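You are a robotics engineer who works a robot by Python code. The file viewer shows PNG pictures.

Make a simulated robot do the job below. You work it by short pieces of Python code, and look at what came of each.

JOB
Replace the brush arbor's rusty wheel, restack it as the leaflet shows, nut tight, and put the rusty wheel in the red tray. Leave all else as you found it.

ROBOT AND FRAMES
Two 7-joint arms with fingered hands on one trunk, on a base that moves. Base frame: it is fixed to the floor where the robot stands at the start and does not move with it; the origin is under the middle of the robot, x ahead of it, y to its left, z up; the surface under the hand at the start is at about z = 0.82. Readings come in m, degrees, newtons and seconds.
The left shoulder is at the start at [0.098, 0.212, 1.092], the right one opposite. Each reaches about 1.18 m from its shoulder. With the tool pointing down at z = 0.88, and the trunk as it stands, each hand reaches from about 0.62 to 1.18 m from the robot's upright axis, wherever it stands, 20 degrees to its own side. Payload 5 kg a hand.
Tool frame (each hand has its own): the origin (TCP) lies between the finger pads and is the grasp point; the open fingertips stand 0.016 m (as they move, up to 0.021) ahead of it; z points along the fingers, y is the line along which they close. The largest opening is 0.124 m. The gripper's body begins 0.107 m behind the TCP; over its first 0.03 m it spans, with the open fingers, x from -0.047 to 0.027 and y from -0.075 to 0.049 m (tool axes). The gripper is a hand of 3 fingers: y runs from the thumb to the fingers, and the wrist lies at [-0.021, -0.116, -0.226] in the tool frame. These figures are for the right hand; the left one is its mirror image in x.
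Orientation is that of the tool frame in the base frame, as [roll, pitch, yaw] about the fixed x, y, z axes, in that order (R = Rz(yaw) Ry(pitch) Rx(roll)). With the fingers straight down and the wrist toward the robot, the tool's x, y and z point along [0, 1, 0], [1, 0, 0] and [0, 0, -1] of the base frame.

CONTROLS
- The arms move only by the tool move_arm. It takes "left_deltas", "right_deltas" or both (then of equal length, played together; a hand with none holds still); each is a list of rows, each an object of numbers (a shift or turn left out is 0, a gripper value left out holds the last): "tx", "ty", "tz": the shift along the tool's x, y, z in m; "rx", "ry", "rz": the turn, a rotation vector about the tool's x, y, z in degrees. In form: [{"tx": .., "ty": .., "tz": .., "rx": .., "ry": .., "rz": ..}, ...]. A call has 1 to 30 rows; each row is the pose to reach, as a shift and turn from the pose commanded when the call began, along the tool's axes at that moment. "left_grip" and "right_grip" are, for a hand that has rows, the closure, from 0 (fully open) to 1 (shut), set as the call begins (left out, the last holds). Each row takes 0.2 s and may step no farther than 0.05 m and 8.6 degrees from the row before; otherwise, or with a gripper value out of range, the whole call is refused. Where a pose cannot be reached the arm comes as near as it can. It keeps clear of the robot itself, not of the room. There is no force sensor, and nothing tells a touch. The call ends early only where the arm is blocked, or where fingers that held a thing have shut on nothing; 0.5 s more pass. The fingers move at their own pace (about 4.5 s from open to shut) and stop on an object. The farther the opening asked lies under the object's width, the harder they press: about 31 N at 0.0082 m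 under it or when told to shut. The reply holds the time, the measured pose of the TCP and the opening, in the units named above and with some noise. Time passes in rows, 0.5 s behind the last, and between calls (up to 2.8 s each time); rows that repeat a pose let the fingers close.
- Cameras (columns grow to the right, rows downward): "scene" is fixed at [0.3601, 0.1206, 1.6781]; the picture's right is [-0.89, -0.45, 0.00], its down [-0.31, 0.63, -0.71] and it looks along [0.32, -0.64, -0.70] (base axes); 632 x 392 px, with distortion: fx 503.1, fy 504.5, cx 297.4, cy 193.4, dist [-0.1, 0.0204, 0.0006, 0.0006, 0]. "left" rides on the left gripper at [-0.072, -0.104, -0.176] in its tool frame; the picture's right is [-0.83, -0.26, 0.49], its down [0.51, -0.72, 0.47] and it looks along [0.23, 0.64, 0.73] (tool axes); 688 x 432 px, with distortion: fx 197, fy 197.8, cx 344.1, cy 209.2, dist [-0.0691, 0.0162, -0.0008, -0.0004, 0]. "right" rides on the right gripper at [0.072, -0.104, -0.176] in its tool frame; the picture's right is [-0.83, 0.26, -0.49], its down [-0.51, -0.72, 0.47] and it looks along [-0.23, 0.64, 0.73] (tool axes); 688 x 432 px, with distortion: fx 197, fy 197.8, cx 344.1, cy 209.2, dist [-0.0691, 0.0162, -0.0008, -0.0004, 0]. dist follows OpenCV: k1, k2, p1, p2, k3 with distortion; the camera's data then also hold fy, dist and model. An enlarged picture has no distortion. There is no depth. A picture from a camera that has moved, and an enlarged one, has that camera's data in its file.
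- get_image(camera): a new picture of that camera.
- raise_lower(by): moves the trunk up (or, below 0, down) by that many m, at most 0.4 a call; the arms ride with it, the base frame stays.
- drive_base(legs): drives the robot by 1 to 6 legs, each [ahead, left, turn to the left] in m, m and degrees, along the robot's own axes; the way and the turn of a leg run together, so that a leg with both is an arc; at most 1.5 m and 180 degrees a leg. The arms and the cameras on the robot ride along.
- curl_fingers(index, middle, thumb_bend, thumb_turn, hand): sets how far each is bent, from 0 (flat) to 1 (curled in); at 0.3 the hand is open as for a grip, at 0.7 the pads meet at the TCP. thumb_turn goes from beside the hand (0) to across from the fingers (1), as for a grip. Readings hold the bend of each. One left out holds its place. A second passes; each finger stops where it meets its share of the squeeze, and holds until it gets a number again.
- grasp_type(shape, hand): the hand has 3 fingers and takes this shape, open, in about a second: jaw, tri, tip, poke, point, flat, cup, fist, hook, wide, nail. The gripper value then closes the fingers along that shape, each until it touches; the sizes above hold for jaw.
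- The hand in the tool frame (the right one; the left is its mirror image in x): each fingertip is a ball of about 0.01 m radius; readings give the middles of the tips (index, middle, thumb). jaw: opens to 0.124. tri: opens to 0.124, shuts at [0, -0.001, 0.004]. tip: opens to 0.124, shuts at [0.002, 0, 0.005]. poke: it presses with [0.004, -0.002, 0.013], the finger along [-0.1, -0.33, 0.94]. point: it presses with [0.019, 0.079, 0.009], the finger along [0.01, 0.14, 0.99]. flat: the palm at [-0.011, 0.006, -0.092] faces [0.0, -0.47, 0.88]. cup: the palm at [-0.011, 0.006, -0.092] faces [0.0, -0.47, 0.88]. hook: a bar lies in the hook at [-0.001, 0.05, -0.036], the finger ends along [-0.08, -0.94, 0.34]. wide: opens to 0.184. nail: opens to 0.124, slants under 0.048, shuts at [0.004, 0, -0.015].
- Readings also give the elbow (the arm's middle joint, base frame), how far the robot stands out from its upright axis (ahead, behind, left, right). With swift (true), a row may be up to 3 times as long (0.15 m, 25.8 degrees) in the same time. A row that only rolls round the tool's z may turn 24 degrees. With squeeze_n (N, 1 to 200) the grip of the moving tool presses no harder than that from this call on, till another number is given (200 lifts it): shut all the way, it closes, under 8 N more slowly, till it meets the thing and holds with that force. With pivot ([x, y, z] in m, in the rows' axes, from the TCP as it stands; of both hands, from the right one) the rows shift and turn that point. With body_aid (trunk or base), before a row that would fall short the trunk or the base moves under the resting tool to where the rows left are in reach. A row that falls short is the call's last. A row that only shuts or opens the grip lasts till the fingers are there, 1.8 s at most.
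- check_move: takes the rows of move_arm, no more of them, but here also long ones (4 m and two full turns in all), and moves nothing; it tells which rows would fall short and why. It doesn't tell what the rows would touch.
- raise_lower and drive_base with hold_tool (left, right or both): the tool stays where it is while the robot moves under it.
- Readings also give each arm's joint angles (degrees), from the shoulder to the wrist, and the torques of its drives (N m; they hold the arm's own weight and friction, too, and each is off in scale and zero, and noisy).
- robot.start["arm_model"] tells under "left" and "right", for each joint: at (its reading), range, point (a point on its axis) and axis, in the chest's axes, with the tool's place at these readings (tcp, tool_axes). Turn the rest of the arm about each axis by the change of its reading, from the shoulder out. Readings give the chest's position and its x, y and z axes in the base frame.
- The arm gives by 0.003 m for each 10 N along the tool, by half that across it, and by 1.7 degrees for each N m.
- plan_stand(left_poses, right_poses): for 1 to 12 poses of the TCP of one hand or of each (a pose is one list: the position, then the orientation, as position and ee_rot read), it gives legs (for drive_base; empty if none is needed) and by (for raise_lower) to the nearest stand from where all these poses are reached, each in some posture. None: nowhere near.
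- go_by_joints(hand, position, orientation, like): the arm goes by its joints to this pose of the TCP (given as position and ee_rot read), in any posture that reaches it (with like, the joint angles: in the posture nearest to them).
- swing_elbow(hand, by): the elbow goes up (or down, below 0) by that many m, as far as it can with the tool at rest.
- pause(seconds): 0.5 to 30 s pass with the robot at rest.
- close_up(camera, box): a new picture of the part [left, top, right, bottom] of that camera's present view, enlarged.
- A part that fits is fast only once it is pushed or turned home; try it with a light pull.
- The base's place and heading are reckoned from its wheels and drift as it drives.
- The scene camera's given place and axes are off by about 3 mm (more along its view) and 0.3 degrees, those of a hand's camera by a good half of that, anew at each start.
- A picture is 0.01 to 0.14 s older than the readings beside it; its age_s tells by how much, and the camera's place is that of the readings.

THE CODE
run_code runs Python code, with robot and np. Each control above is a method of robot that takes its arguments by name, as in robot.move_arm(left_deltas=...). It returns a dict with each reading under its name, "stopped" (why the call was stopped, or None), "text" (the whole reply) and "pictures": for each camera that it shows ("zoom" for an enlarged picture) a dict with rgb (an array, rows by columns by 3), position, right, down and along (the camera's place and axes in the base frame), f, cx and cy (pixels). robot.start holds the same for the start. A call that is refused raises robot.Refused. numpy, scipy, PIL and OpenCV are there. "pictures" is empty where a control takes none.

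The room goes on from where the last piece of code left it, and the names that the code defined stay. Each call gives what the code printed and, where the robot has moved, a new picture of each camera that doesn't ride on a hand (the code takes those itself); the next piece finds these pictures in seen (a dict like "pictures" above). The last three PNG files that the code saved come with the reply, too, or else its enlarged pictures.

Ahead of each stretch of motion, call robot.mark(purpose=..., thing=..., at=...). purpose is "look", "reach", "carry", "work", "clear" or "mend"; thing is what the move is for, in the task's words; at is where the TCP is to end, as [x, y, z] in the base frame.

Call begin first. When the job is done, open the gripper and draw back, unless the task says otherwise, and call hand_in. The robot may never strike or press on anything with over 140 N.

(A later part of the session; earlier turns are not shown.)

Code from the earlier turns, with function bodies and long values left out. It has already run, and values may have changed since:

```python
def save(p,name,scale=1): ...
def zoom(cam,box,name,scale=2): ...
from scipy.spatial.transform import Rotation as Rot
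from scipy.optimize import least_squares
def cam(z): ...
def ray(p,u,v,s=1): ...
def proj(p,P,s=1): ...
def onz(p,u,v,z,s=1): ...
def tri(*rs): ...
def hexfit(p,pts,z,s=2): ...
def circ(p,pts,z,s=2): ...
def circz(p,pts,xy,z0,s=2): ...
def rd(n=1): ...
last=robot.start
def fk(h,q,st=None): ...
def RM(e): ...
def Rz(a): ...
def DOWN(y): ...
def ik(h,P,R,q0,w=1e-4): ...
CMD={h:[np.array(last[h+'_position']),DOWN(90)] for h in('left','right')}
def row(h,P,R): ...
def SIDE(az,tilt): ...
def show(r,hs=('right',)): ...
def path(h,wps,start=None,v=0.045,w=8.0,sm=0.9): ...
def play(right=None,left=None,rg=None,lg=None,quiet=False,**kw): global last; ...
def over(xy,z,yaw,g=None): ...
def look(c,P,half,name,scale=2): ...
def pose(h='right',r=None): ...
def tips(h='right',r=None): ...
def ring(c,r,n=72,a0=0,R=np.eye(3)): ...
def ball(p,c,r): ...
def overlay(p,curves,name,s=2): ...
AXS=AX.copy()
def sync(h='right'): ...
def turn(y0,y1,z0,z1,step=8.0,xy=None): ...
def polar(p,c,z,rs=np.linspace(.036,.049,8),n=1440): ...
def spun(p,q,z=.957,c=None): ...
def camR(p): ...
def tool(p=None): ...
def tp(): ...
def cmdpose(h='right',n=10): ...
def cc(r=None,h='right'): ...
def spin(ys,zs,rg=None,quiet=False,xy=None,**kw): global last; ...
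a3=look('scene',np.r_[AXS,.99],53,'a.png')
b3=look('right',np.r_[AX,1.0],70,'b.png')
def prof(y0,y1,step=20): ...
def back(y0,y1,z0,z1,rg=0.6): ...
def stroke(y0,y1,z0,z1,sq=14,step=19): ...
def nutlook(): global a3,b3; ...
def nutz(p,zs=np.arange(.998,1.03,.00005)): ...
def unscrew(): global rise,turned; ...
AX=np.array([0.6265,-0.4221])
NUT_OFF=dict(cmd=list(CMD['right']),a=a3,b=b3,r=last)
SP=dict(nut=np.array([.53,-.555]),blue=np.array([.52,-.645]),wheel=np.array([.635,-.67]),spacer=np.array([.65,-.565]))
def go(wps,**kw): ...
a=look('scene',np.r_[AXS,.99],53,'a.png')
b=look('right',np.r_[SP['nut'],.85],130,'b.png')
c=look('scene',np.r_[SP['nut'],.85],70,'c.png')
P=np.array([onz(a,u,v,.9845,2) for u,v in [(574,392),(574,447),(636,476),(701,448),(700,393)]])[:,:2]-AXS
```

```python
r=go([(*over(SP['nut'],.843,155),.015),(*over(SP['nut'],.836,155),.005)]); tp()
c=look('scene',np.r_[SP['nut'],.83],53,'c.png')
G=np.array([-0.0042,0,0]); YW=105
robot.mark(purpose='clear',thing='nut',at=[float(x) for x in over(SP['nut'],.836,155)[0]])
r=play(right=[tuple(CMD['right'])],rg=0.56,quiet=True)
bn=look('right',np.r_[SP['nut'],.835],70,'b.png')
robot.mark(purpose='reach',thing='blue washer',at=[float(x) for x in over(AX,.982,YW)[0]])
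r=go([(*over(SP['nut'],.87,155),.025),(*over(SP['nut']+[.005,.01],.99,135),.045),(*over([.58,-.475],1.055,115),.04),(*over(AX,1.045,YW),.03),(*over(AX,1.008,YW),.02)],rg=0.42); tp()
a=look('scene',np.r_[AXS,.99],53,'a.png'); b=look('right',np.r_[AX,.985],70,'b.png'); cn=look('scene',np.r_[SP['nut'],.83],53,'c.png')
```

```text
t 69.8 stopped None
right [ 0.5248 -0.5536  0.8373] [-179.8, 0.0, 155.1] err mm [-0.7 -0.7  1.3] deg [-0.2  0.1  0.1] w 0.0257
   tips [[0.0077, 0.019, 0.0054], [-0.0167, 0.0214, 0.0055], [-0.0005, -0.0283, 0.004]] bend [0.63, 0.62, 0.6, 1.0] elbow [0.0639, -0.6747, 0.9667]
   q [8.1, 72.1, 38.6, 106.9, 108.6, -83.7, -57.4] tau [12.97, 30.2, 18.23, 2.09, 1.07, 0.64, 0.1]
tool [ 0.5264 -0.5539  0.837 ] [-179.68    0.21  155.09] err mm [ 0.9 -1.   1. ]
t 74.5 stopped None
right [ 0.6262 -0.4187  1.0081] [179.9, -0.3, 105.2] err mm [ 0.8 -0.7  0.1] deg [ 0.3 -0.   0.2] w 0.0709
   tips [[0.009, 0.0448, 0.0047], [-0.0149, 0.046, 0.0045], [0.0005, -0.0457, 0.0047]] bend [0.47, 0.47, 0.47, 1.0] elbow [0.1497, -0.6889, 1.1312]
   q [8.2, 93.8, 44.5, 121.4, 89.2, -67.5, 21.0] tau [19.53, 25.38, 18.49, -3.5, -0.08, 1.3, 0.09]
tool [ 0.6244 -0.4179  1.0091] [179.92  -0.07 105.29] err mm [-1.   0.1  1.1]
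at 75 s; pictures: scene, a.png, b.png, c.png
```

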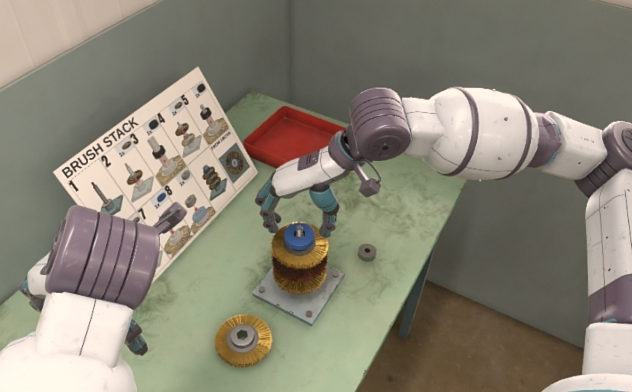

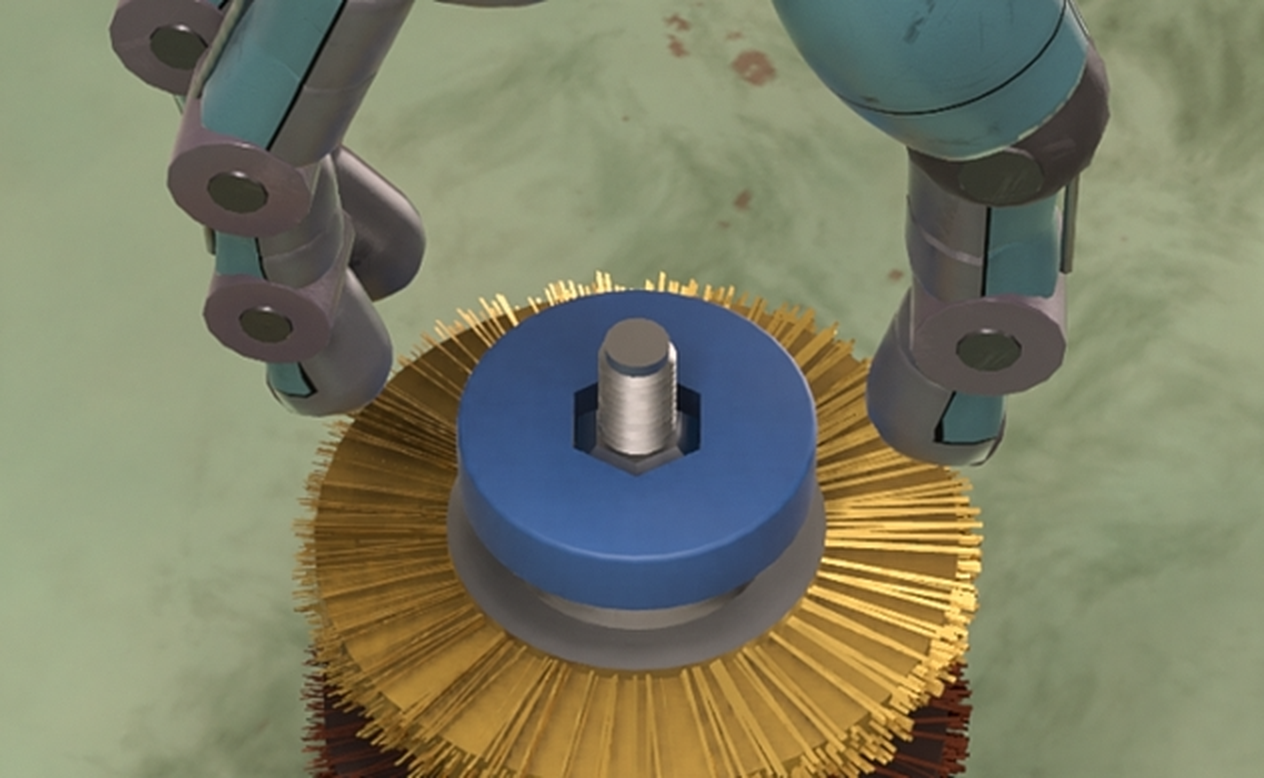

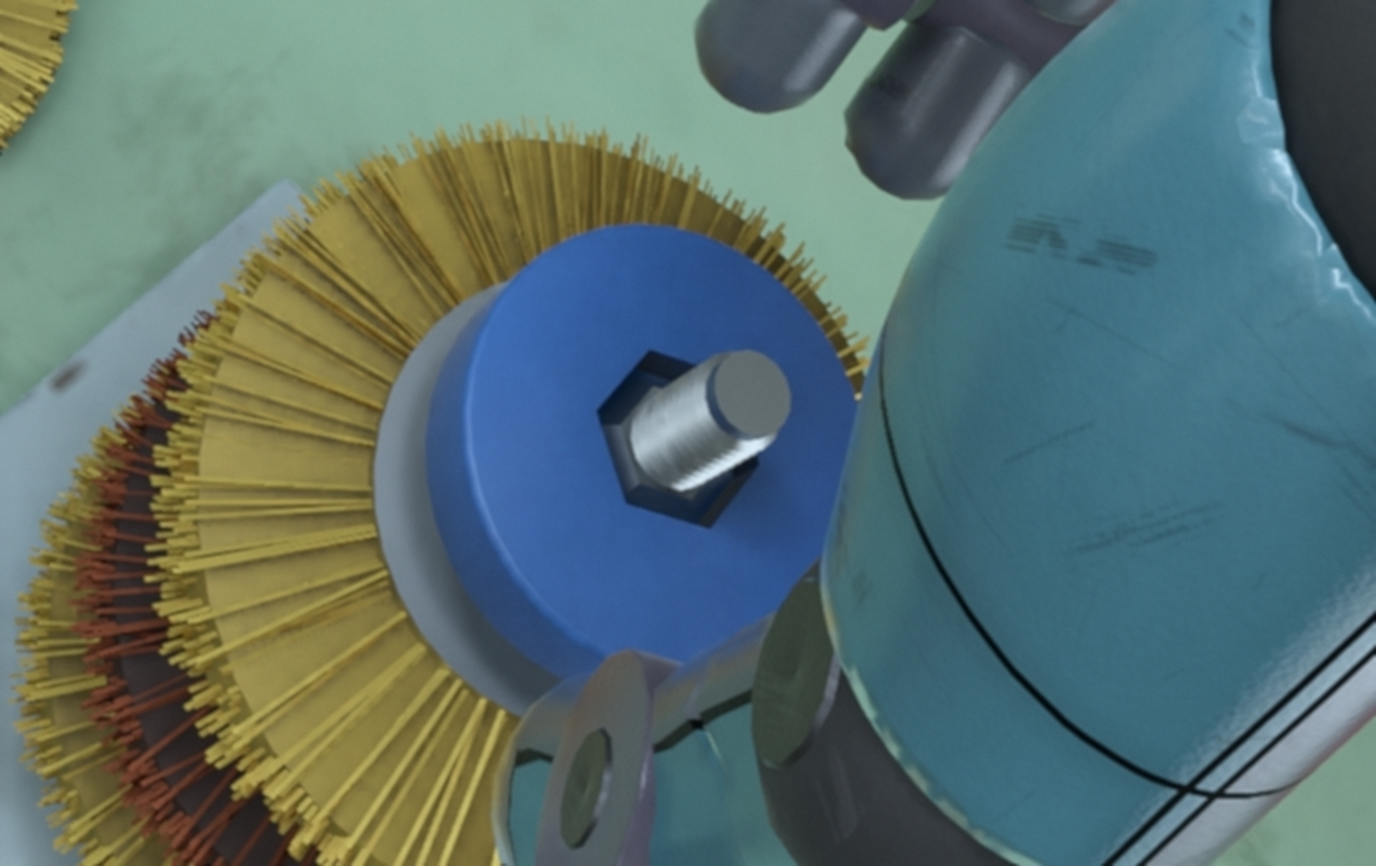

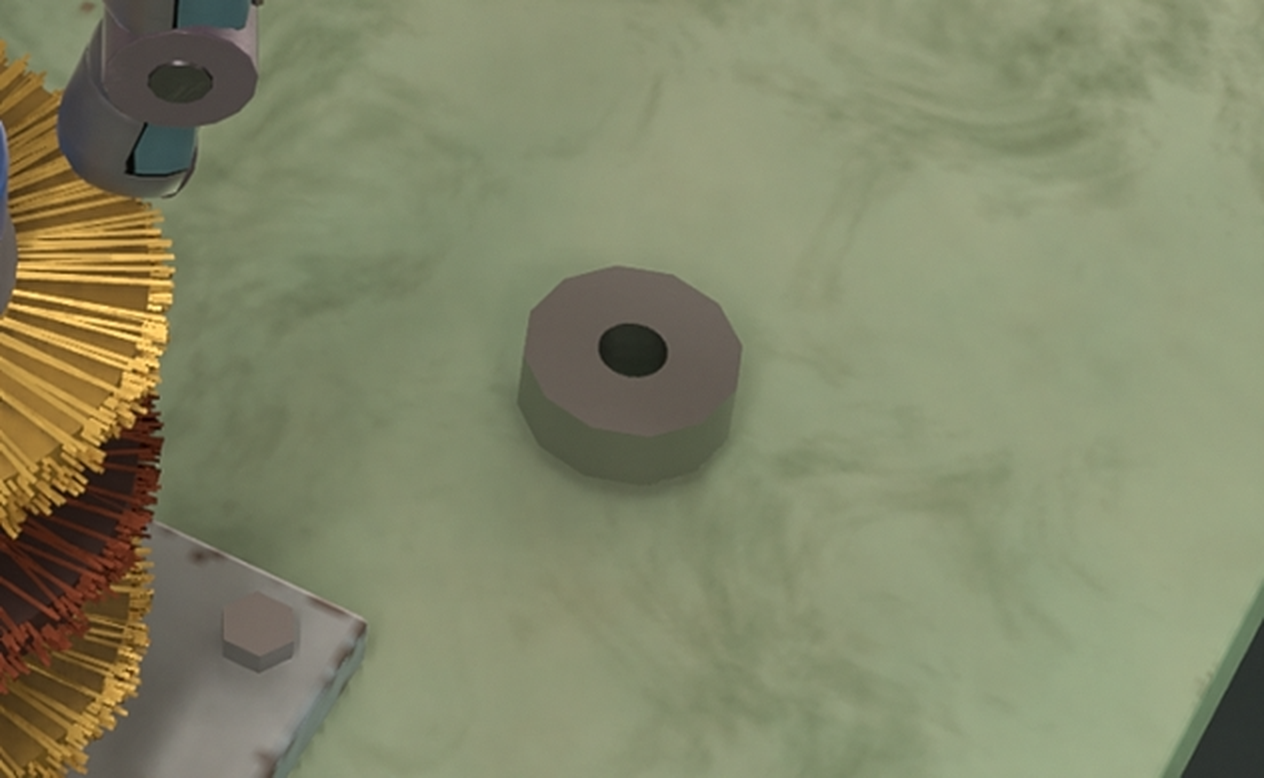

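```python
def hexf(p,pts,z,s=2):
    P=np.array([onz(p,u,v,z,s) for u,v in pts])[:,:2]; q,_=circ(p,pts,z,s); d=P-q[:2]; an=np.arctan2(d[:,1],d[:,0]); m=np.angle(np.exp(6j*an).mean())/6; k=np.round((an-m)/(np.pi/3))
    f=lambda x:(x[:2]+x[2]*np.stack([np.cos(x[3]+k*np.pi/3),np.sin(x[3]+k*np.pi/3)],1)-P).ravel()
    r=least_squares(f,[*q,m]); return r.x[:2],round(r.x[2],5),round(np.degrees(r.x[3])%60,2),round(np.abs(r.fun).max(),5)
print(hexf(b,[(651,350),(597,411),(626,501),(710,528),(760,463)],.984)); print(hexf(a,[(574,392),(574,447),(636,476),(701,448),(700,393)],.983))
print(onz(b,752,393,1.0021,2)); REF105=(a,b,last,list(CMD['right']))
T=over(AX,.985,YW)
r=go([(*T,.012)],rg=0.47,quiet=True)
r=play(right=[T],rg=1.0,squeeze_n=12); tp(); print(cc())
bB=look('right',np.r_[AX,.985],70,'c.png'); aB=look('scene',np.r_[AXS,.99],53,'a.png')
robot.mark(purpose='carry',thing='blue washer',at=[float(x) for x in over(SP['blue'],.834,YW)[0]])
r=go([(*over(AX,.997,YW),.006),(*over(AX,1.026,YW),.012)]); tp(); print(cc())
a=look('scene',np.r_[AXS,1.0],53,'a.png'); b=look('right',np.r_[AX,1.02],70,'b.png')
```

```text
(array([ 0.6244, -0.4217]), np.float64(0.01132), np.float64(55.21), np.float64(0.00014))
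(array([ 0.627 , -0.4208]), np.float64(0.01129), np.float64(56.08), np.float64(0.0001))
[ 0.6243 -0.4217  1.0021]
t 77.3 stopped None
right [ 0.6253 -0.4198  0.9854] [179.8, -0.3, 105.2] err mm [-0.1 -1.8  0.4] deg [ 0.3 -0.1  0.2] w 0.0467
   tips [[0.0095, 0.0329, 0.0048], [-0.0161, 0.0325, 0.005], [0.0005, -0.0358, 0.0032]] bend [0.55, 0.55, 0.55, 1.0] elbow [0.1424, -0.6858, 1.1225]
   q [7.1, 92.8, 43.1, 122.2, 87.1, -65.7, 21.2] tau [19.77, 25.49, 19.15, -2.98, 0.09, 1.34, 0.12]
tool [ 0.6255 -0.419   0.9845] [179.92  -0.07 105.27] err mm [ 0.1 -0.9 -0.5]
(array([-0.0028, -0.0004]), np.float64(0.035521496007535534))
t 78.9 stopped None
right [ 0.6262 -0.42    1.0264] [179.9, -0.3, 105.2] err mm [ 0.8 -2.   0.4] deg [ 0.3 -0.   0.2] w 0.0467
   tips [[0.009, 0.0318, 0.0054], [-0.0155, 0.0332, 0.0054], [0.0005, -0.0358, 0.0032]] bend [0.55, 0.55, 0.55, 1.0] elbow [0.1482, -0.6853, 1.1421]
   q [9.9, 94.7, 44.7, 120.5, 90.9, -68.7, 20.6] tau [21.02, 26.94, 19.49, -4.43, -0.03, 1.47, 0.1]
tool [ 0.6236 -0.4195  1.0261] [-179.96   -0.05  105.25] err mm [-1.8 -1.5  0.1]
(array([-0.0052, -0.0008]), np.float64(0.03549743640408636))
at 79 s; pictures: scene, c.png, a.png, b.png
```

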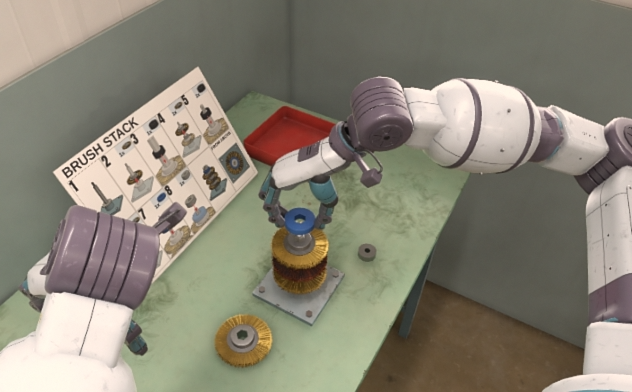

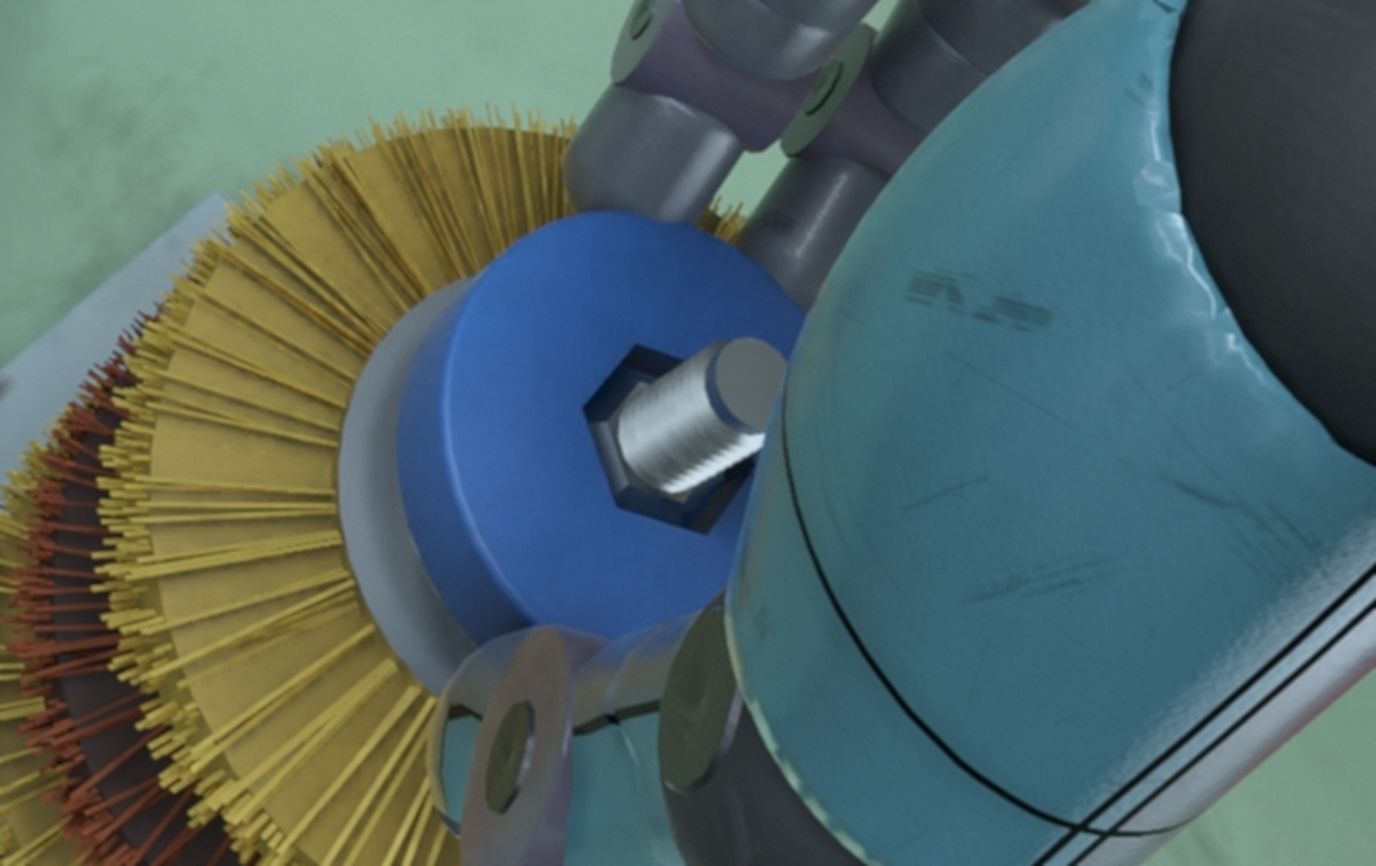

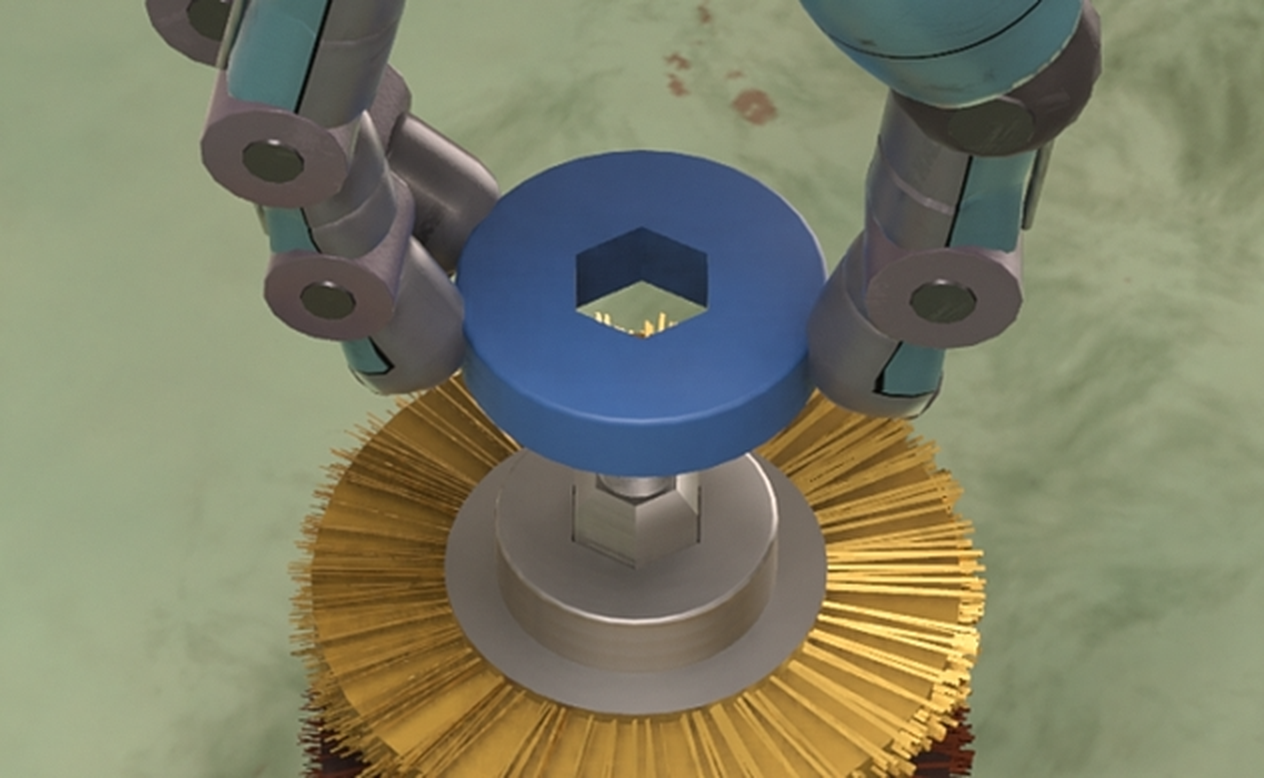

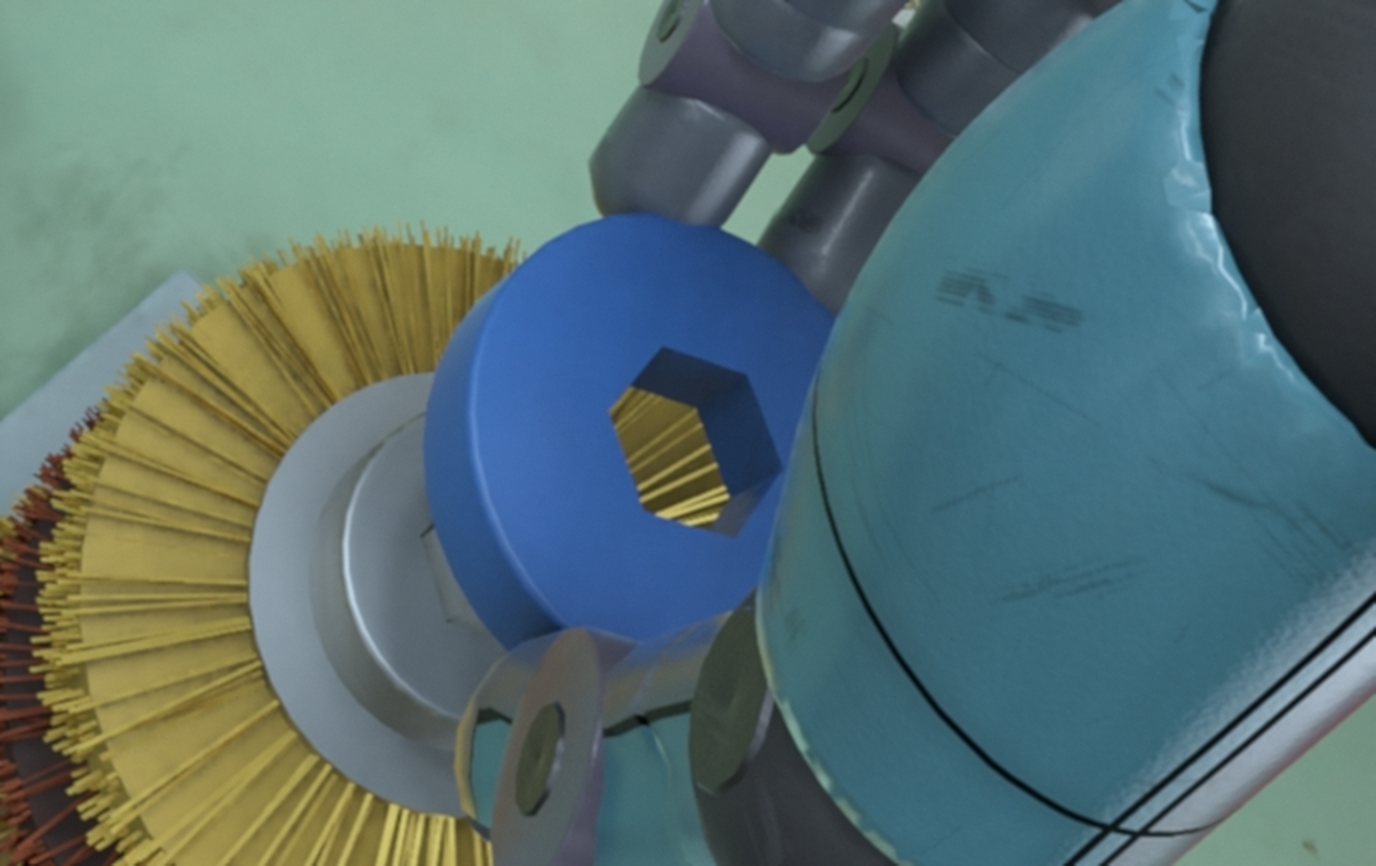

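```python
BLUE1=(a,b,last,list(CMD['right']))
print(hexf(a,[(642,226),(577,252),(577,310),(642,339),(708,310),(708,252)],1.024)); print(hexf(b,[(664,346),(610,411),(643,509),(734,538),(783,468),(748,374)],1.025))
def away(xy,z,yaw0,yaw1,f=over):
    mid=AX+(xy-AX)/np.linalg.norm(xy-AX)*min(.125,np.linalg.norm(xy-AX)*.8)
    return [(*f(mid,1.025,(yaw0+yaw1)/2),.035),(*f(xy,.93,yaw1),.04),(*f(xy,z+.012,yaw1),.03),(*f(xy,z,yaw1),.006)]
r=go(away(SP['blue'],.8335,YW,YW)); tp()
c=look('scene',np.r_[SP['blue'],.83],53,'c.png')
robot.mark(purpose='clear',thing='blue washer',at=[float(x) for x in CMD['right'][0]])
r=play(right=[tuple(CMD['right'])],rg=0.46,quiet=True)
bb=look('right',np.r_[SP['blue'],.831],70,'b.png')
TX=Rot.from_euler('x',-2,degrees=True).as_matrix()
def lev(xy,z,yaw,g=None):
    R=DOWN(yaw)@TX; return (np.r_[xy[0],xy[1],z]-R@(G if g is None else g),R)
def fetch(xy,z0,yaw0,z1,yaw1=YW,f0=lev):
    mid=AX+(xy-AX)/np.linalg.norm(xy-AX)*.075
    up=AX+(xy-AX)/np.linalg.norm(xy-AX)*min(.16,np.linalg.norm(xy-AX))
    return [(*f0(xy,z0+.035,yaw0),.025),(*lev(up,.985,(yaw0+yaw1)/2),.045),(*lev(mid,1.04,yaw1),.04),(*lev(AX,1.035,yaw1),.03),(*lev(AX,z1,yaw1),.022)]
G=np.array([-0.0042,-0.0005,0]); AX=np.array([0.6267,-0.4217])
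robot.mark(purpose='reach',thing='top brass wheel',at=[float(x) for x in lev(AX,.972,YW)[0]])
r=go(fetch(SP['blue'],.8335,YW,.985,f0=over)); tp()
a=look('scene',np.r_[AXS,.98],53,'a.png'); b=look('right',np.r_[AX,.975],70,'b.png'); cb=look('scene',np.r_[SP['blue'],.83],53,'c.png')
```

```text
(array([ 0.6263, -0.421 ]), np.float64(0.01137), np.float64(56.49), np.float64(0.00025))
(array([ 0.6222, -0.4226]), np.float64(0.01132), np.float64(55.89), np.float64(0.00013))
t 82.0 stopped None
right [ 0.5178 -0.6417  0.8365] [179.9, -0.3, 105.2] err mm [-1.1 -0.8  3. ] deg [ 0.3 -0.   0.2] w 0.0469
   tips [[0.009, 0.0318, 0.0054], [-0.0161, 0.0332, 0.0047], [0.0007, -0.0365, 0.0035]] bend [0.55, 0.55, 0.55, 1.0] elbow [0.0078, -0.636, 0.8896]
   q [6.5, 59.1, 50.9, 111.8, 81.1, -79.3, -16.9] tau [7.61, 29.43, 15.09, 5.22, 0.6, 1.07, 0.1]
tool [ 0.5195 -0.6411  0.8354] [179.95  -0.1  105.22] err mm [ 0.6 -0.2  1.9]
t 86.9 stopped None
right [ 0.6239 -0.4165  0.9841] [178.2, 0.0, 105.0] err mm [-2.2  1.  -0.9] deg [-0.1  0.2  0. ] w 0.0654
   tips [[0.0082, 0.0437, 0.0047], [-0.0164, 0.0429, 0.0046], [-0.0003, -0.044, 0.0032]] bend [0.49, 0.49, 0.5, 1.0] elbow [0.1384, -0.6895, 1.1115]
   q [10.6, 91.6, 39.9, 123.2, 85.8, -65.0, 21.7] tau [18.56, 25.97, 18.12, -2.37, -0.24, 1.43, 0.09]
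tool [ 0.6249 -0.4167  0.984 ] [178.22   0.15 105.16] err mm [-1.2  0.8 -1. ]
at 87 s; pictures: scene, a.png, b.png, c.png
```

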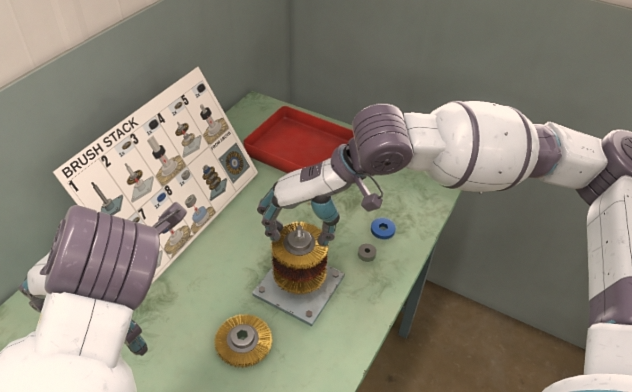

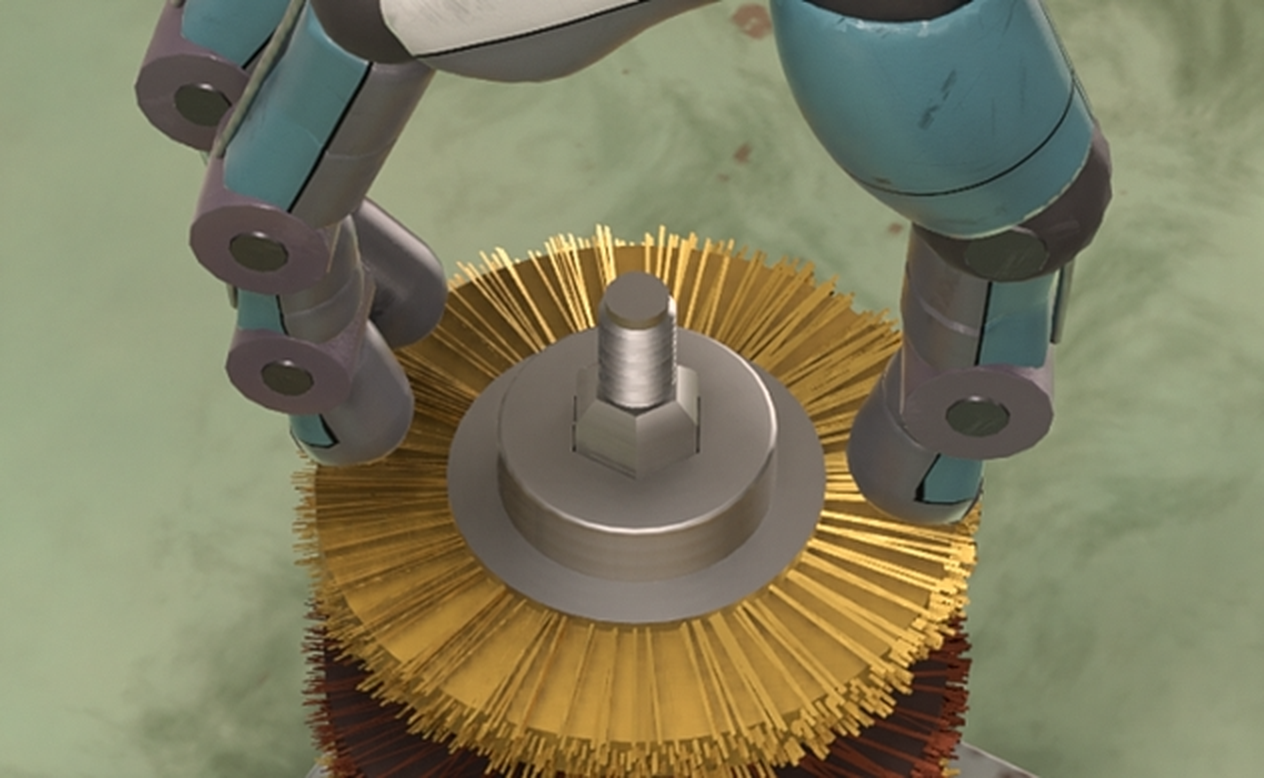

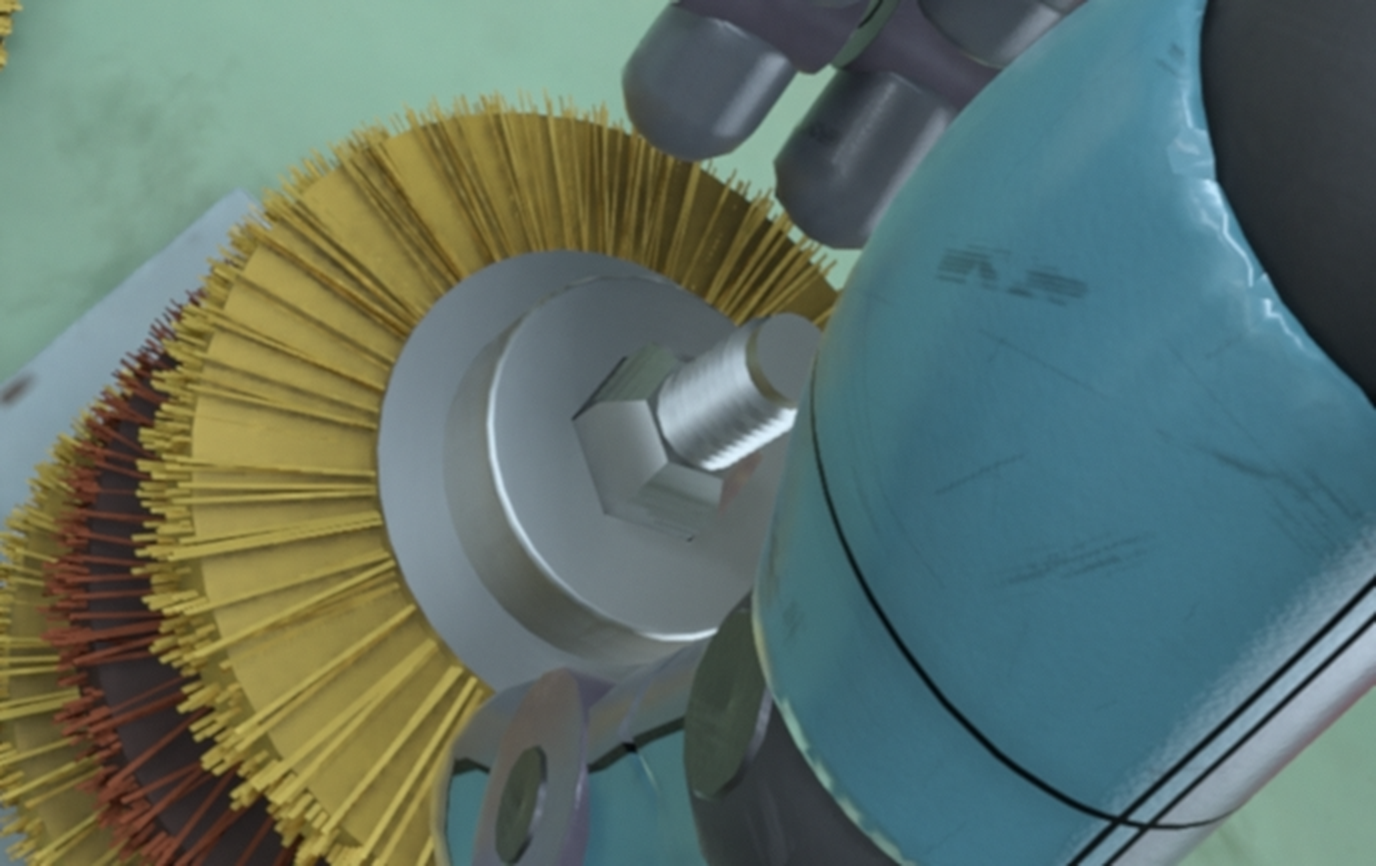

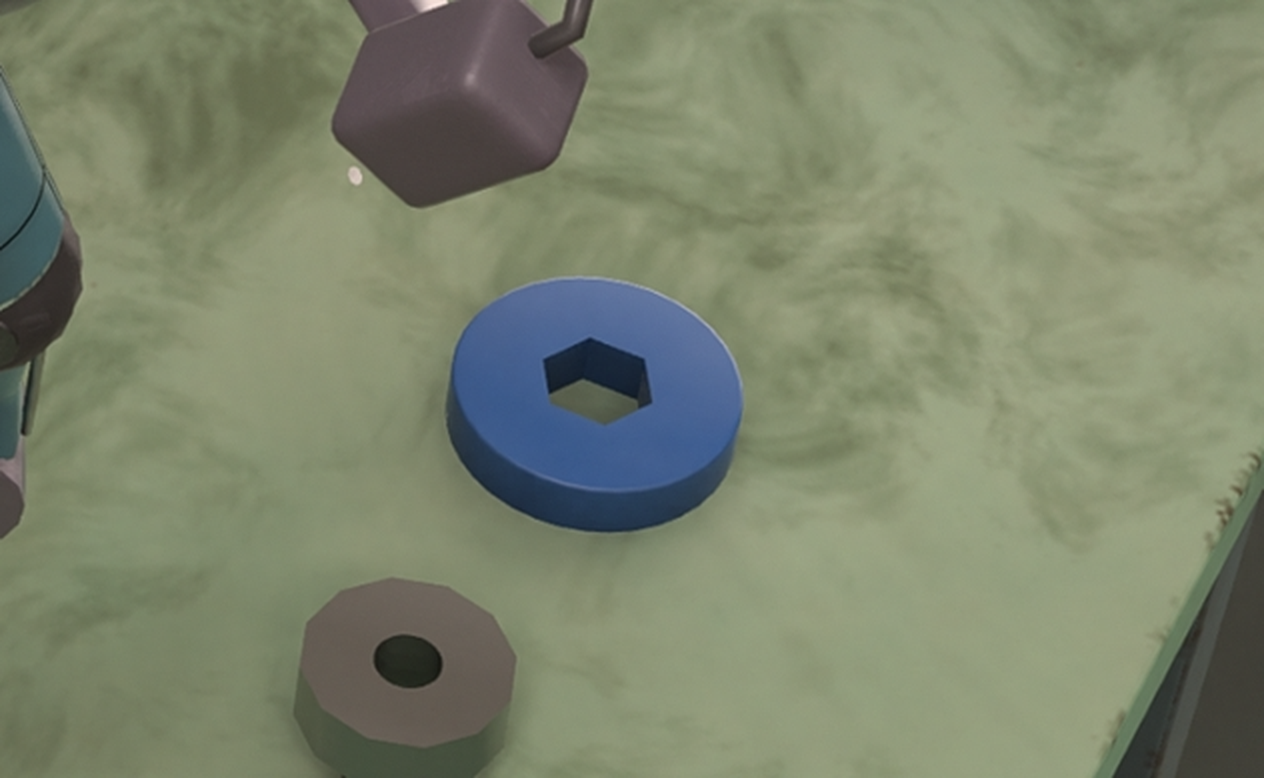

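```python
T=lev(AX,.9728,YW)
r=go([(*T,.007)],rg=0.56,quiet=True)
r=play(right=[T],rg=1.0,squeeze_n=18); tp(); print(cc())
aW=look('scene',np.r_[AXS,.98],53,'c.png'); bW=look('right',np.r_[AX,.975],70,'b.png')
robot.mark(purpose='carry',thing='top brass wheel',at=[float(x) for x in lev(SP['wheel'],.847,YW)[0]])
r=go([(*lev(AX,1.0,YW),.006),(*lev(AX,1.04,YW),.011)]); tp(); print(cc())
a=look('scene',np.r_[AXS,1.01],53,'a.png'); b=look('right',np.r_[AX,1.035],70,'b.png')
```

```text
t 89.9 stopped None
right [ 0.6257 -0.4185  0.9768] [178.3, -0.1, 105.2] err mm [-0.4 -1.   4. ] deg [0.  0.3 0.2] w 0.0338
   tips [[0.0085, 0.0253, 0.0049], [-0.016, 0.0265, 0.0056], [0.0003, -0.0293, 0.0048]] bend [0.6, 0.59, 0.58, 1.0] elbow [0.1399, -0.6869, 1.1142]
   q [10.2, 91.4, 39.3, 123.3, 85.2, -64.3, 21.7] tau [15.9, 25.43, 15.78, -2.65, -0.23, 0.74, 0.06]
tool [ 0.6251 -0.418   0.9754] [178.42   0.06 105.19] err mm [-1.  -0.5  2.6]
(array([-0.005 , -0.0006]), np.float64(0.029212317620226583))
t 92.5 stopped None
right [ 0.625  -0.4182  1.0392] [178.2, 0.0, 105.0] err mm [-1.1 -0.7 -0.8] deg [-0.1  0.2  0. ] w 0.0326
   tips [[0.0084, 0.0251, 0.0054], [-0.016, 0.0265, 0.0056], [-0.0001, -0.0293, 0.0046]] bend [0.6, 0.59, 0.58, 1.0] elbow [0.1465, -0.6872, 1.1385]
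   q [14.2, 94.6, 41.8, 120.9, 90.9, -68.3, 21.0] tau [21.56, 27.87, 20.02, -4.79, -0.17, 1.63, 0.21]
tool [ 0.6252 -0.4183  1.0409] [178.26   0.1  105.14] err mm [-0.9 -0.8  0.9]
(array([-0.0053, -0.0006]), np.float64(0.029149518438012452))
at 93 s; pictures: scene, c.png, a.png, b.png
```

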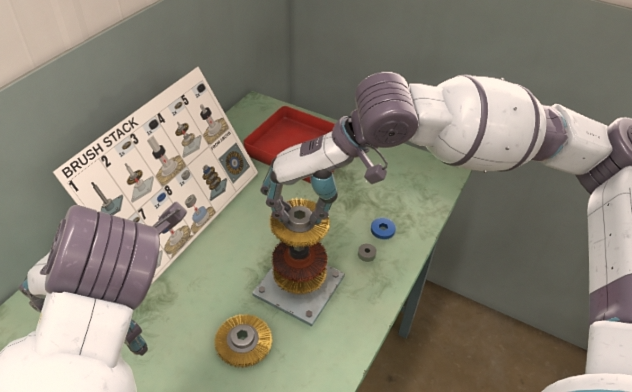

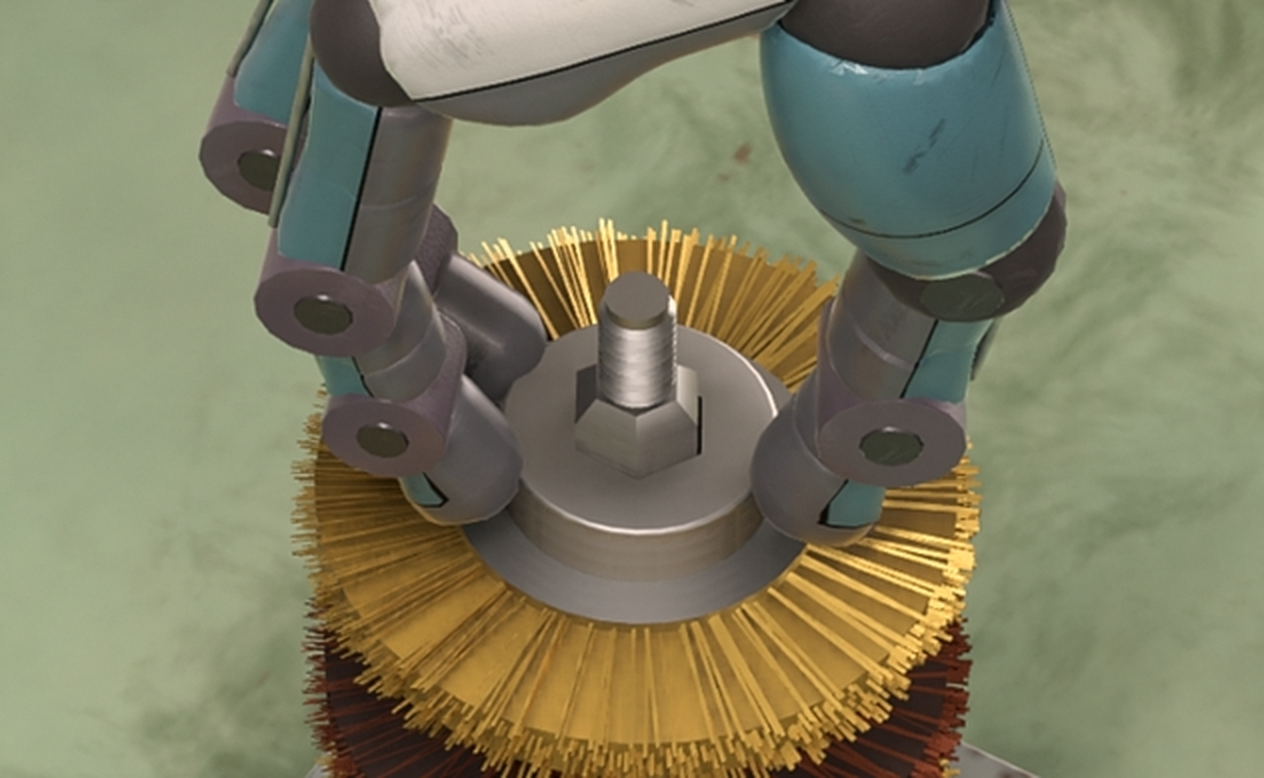

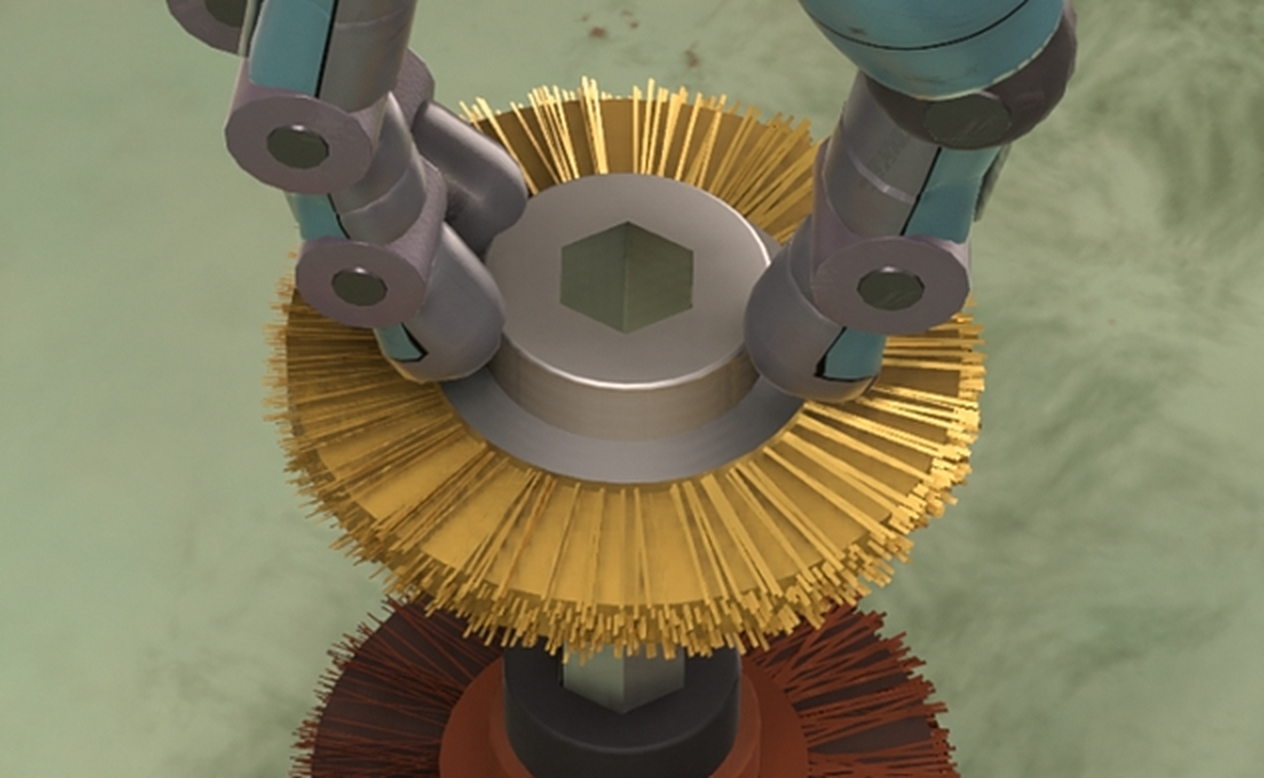

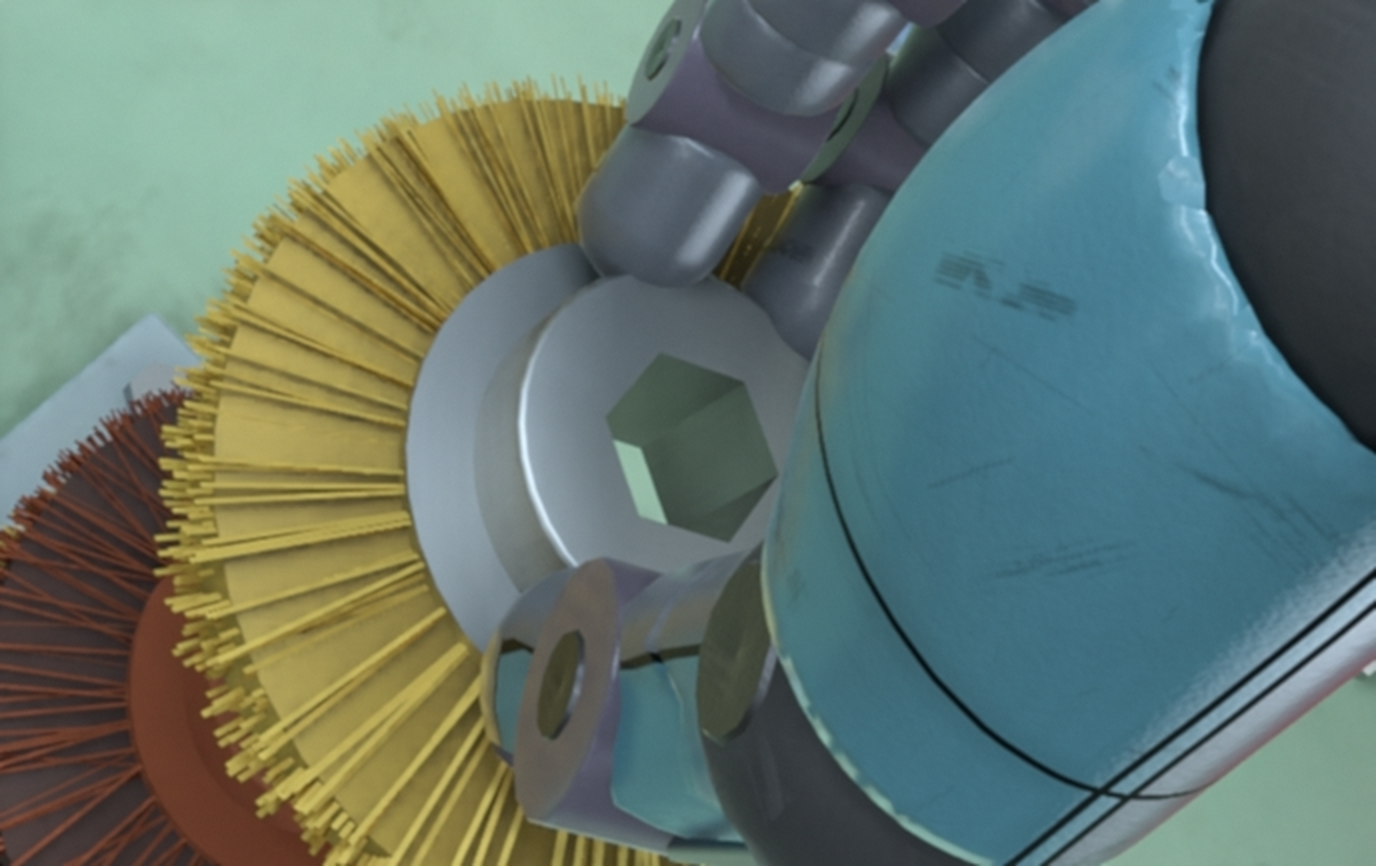

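```python
WH1=(a,b,last,list(CMD['right']))
print(hexf(a,[(627,221),(560,248),(560,306),(626,334),(693,307),(693,248)],1.0345)); print(hexf(b,[(660,352),(606,417),(639,515),(728,542),(778,474),(743,381)],1.0355))
r=go([(*lev(AX+[0,-.02],1.052,YW),.02),(*lev(AX+[0,-.09],1.045,YW),.03),(*lev([.635,-.64],.95,YW),.035),(*lev(SP['wheel'],.89,YW),.03),(*lev(SP['wheel'],.86,YW),.02),(*lev(SP['wheel'],.8495,YW),.006)]); tp()
robot.mark(purpose='clear',thing='top brass wheel',at=[float(x) for x in CMD['right'][0]])
r=play(right=[tuple(CMD['right'])],rg=0.54,quiet=True)
bw=look('right',np.r_[SP['wheel'],.845],70,'b.png')
a=look('scene',np.r_[AXS,.955],53,'a.png')
```

```text
(array([ 0.6267, -0.4204]), np.float64(0.01151), np.float64(56.24), np.float64(0.00027))
(array([ 0.625 , -0.4229]), np.float64(0.01152), np.float64(55.23), np.float64(0.00018))
t 96.2 stopped None
right [ 0.6344 -0.667   0.8508] [178.5, 0.0, 105.0] err mm [ 0.  -1.2  1.3] deg [-0.1  0.5 -0. ] w 0.0325
   tips [[0.0084, 0.0251, 0.0054], [-0.016, 0.0265, 0.0056], [-0.002, -0.029, 0.0039]] bend [0.6, 0.59, 0.58, 1.0] elbow [0.0851, -0.6841, 1.0099]
   q [7.6, 77.9, 36.9, 97.3, 91.0, -62.2, -16.9] tau [14.08, 31.89, 18.72, 1.86, 0.45, 0.71, 0.15]
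tool [ 0.6335 -0.667   0.8507] [178.61   0.01 105.24] err mm [-0.9 -1.2  1.2]
at 98 s; pictures: scene, b.png, a.png
```

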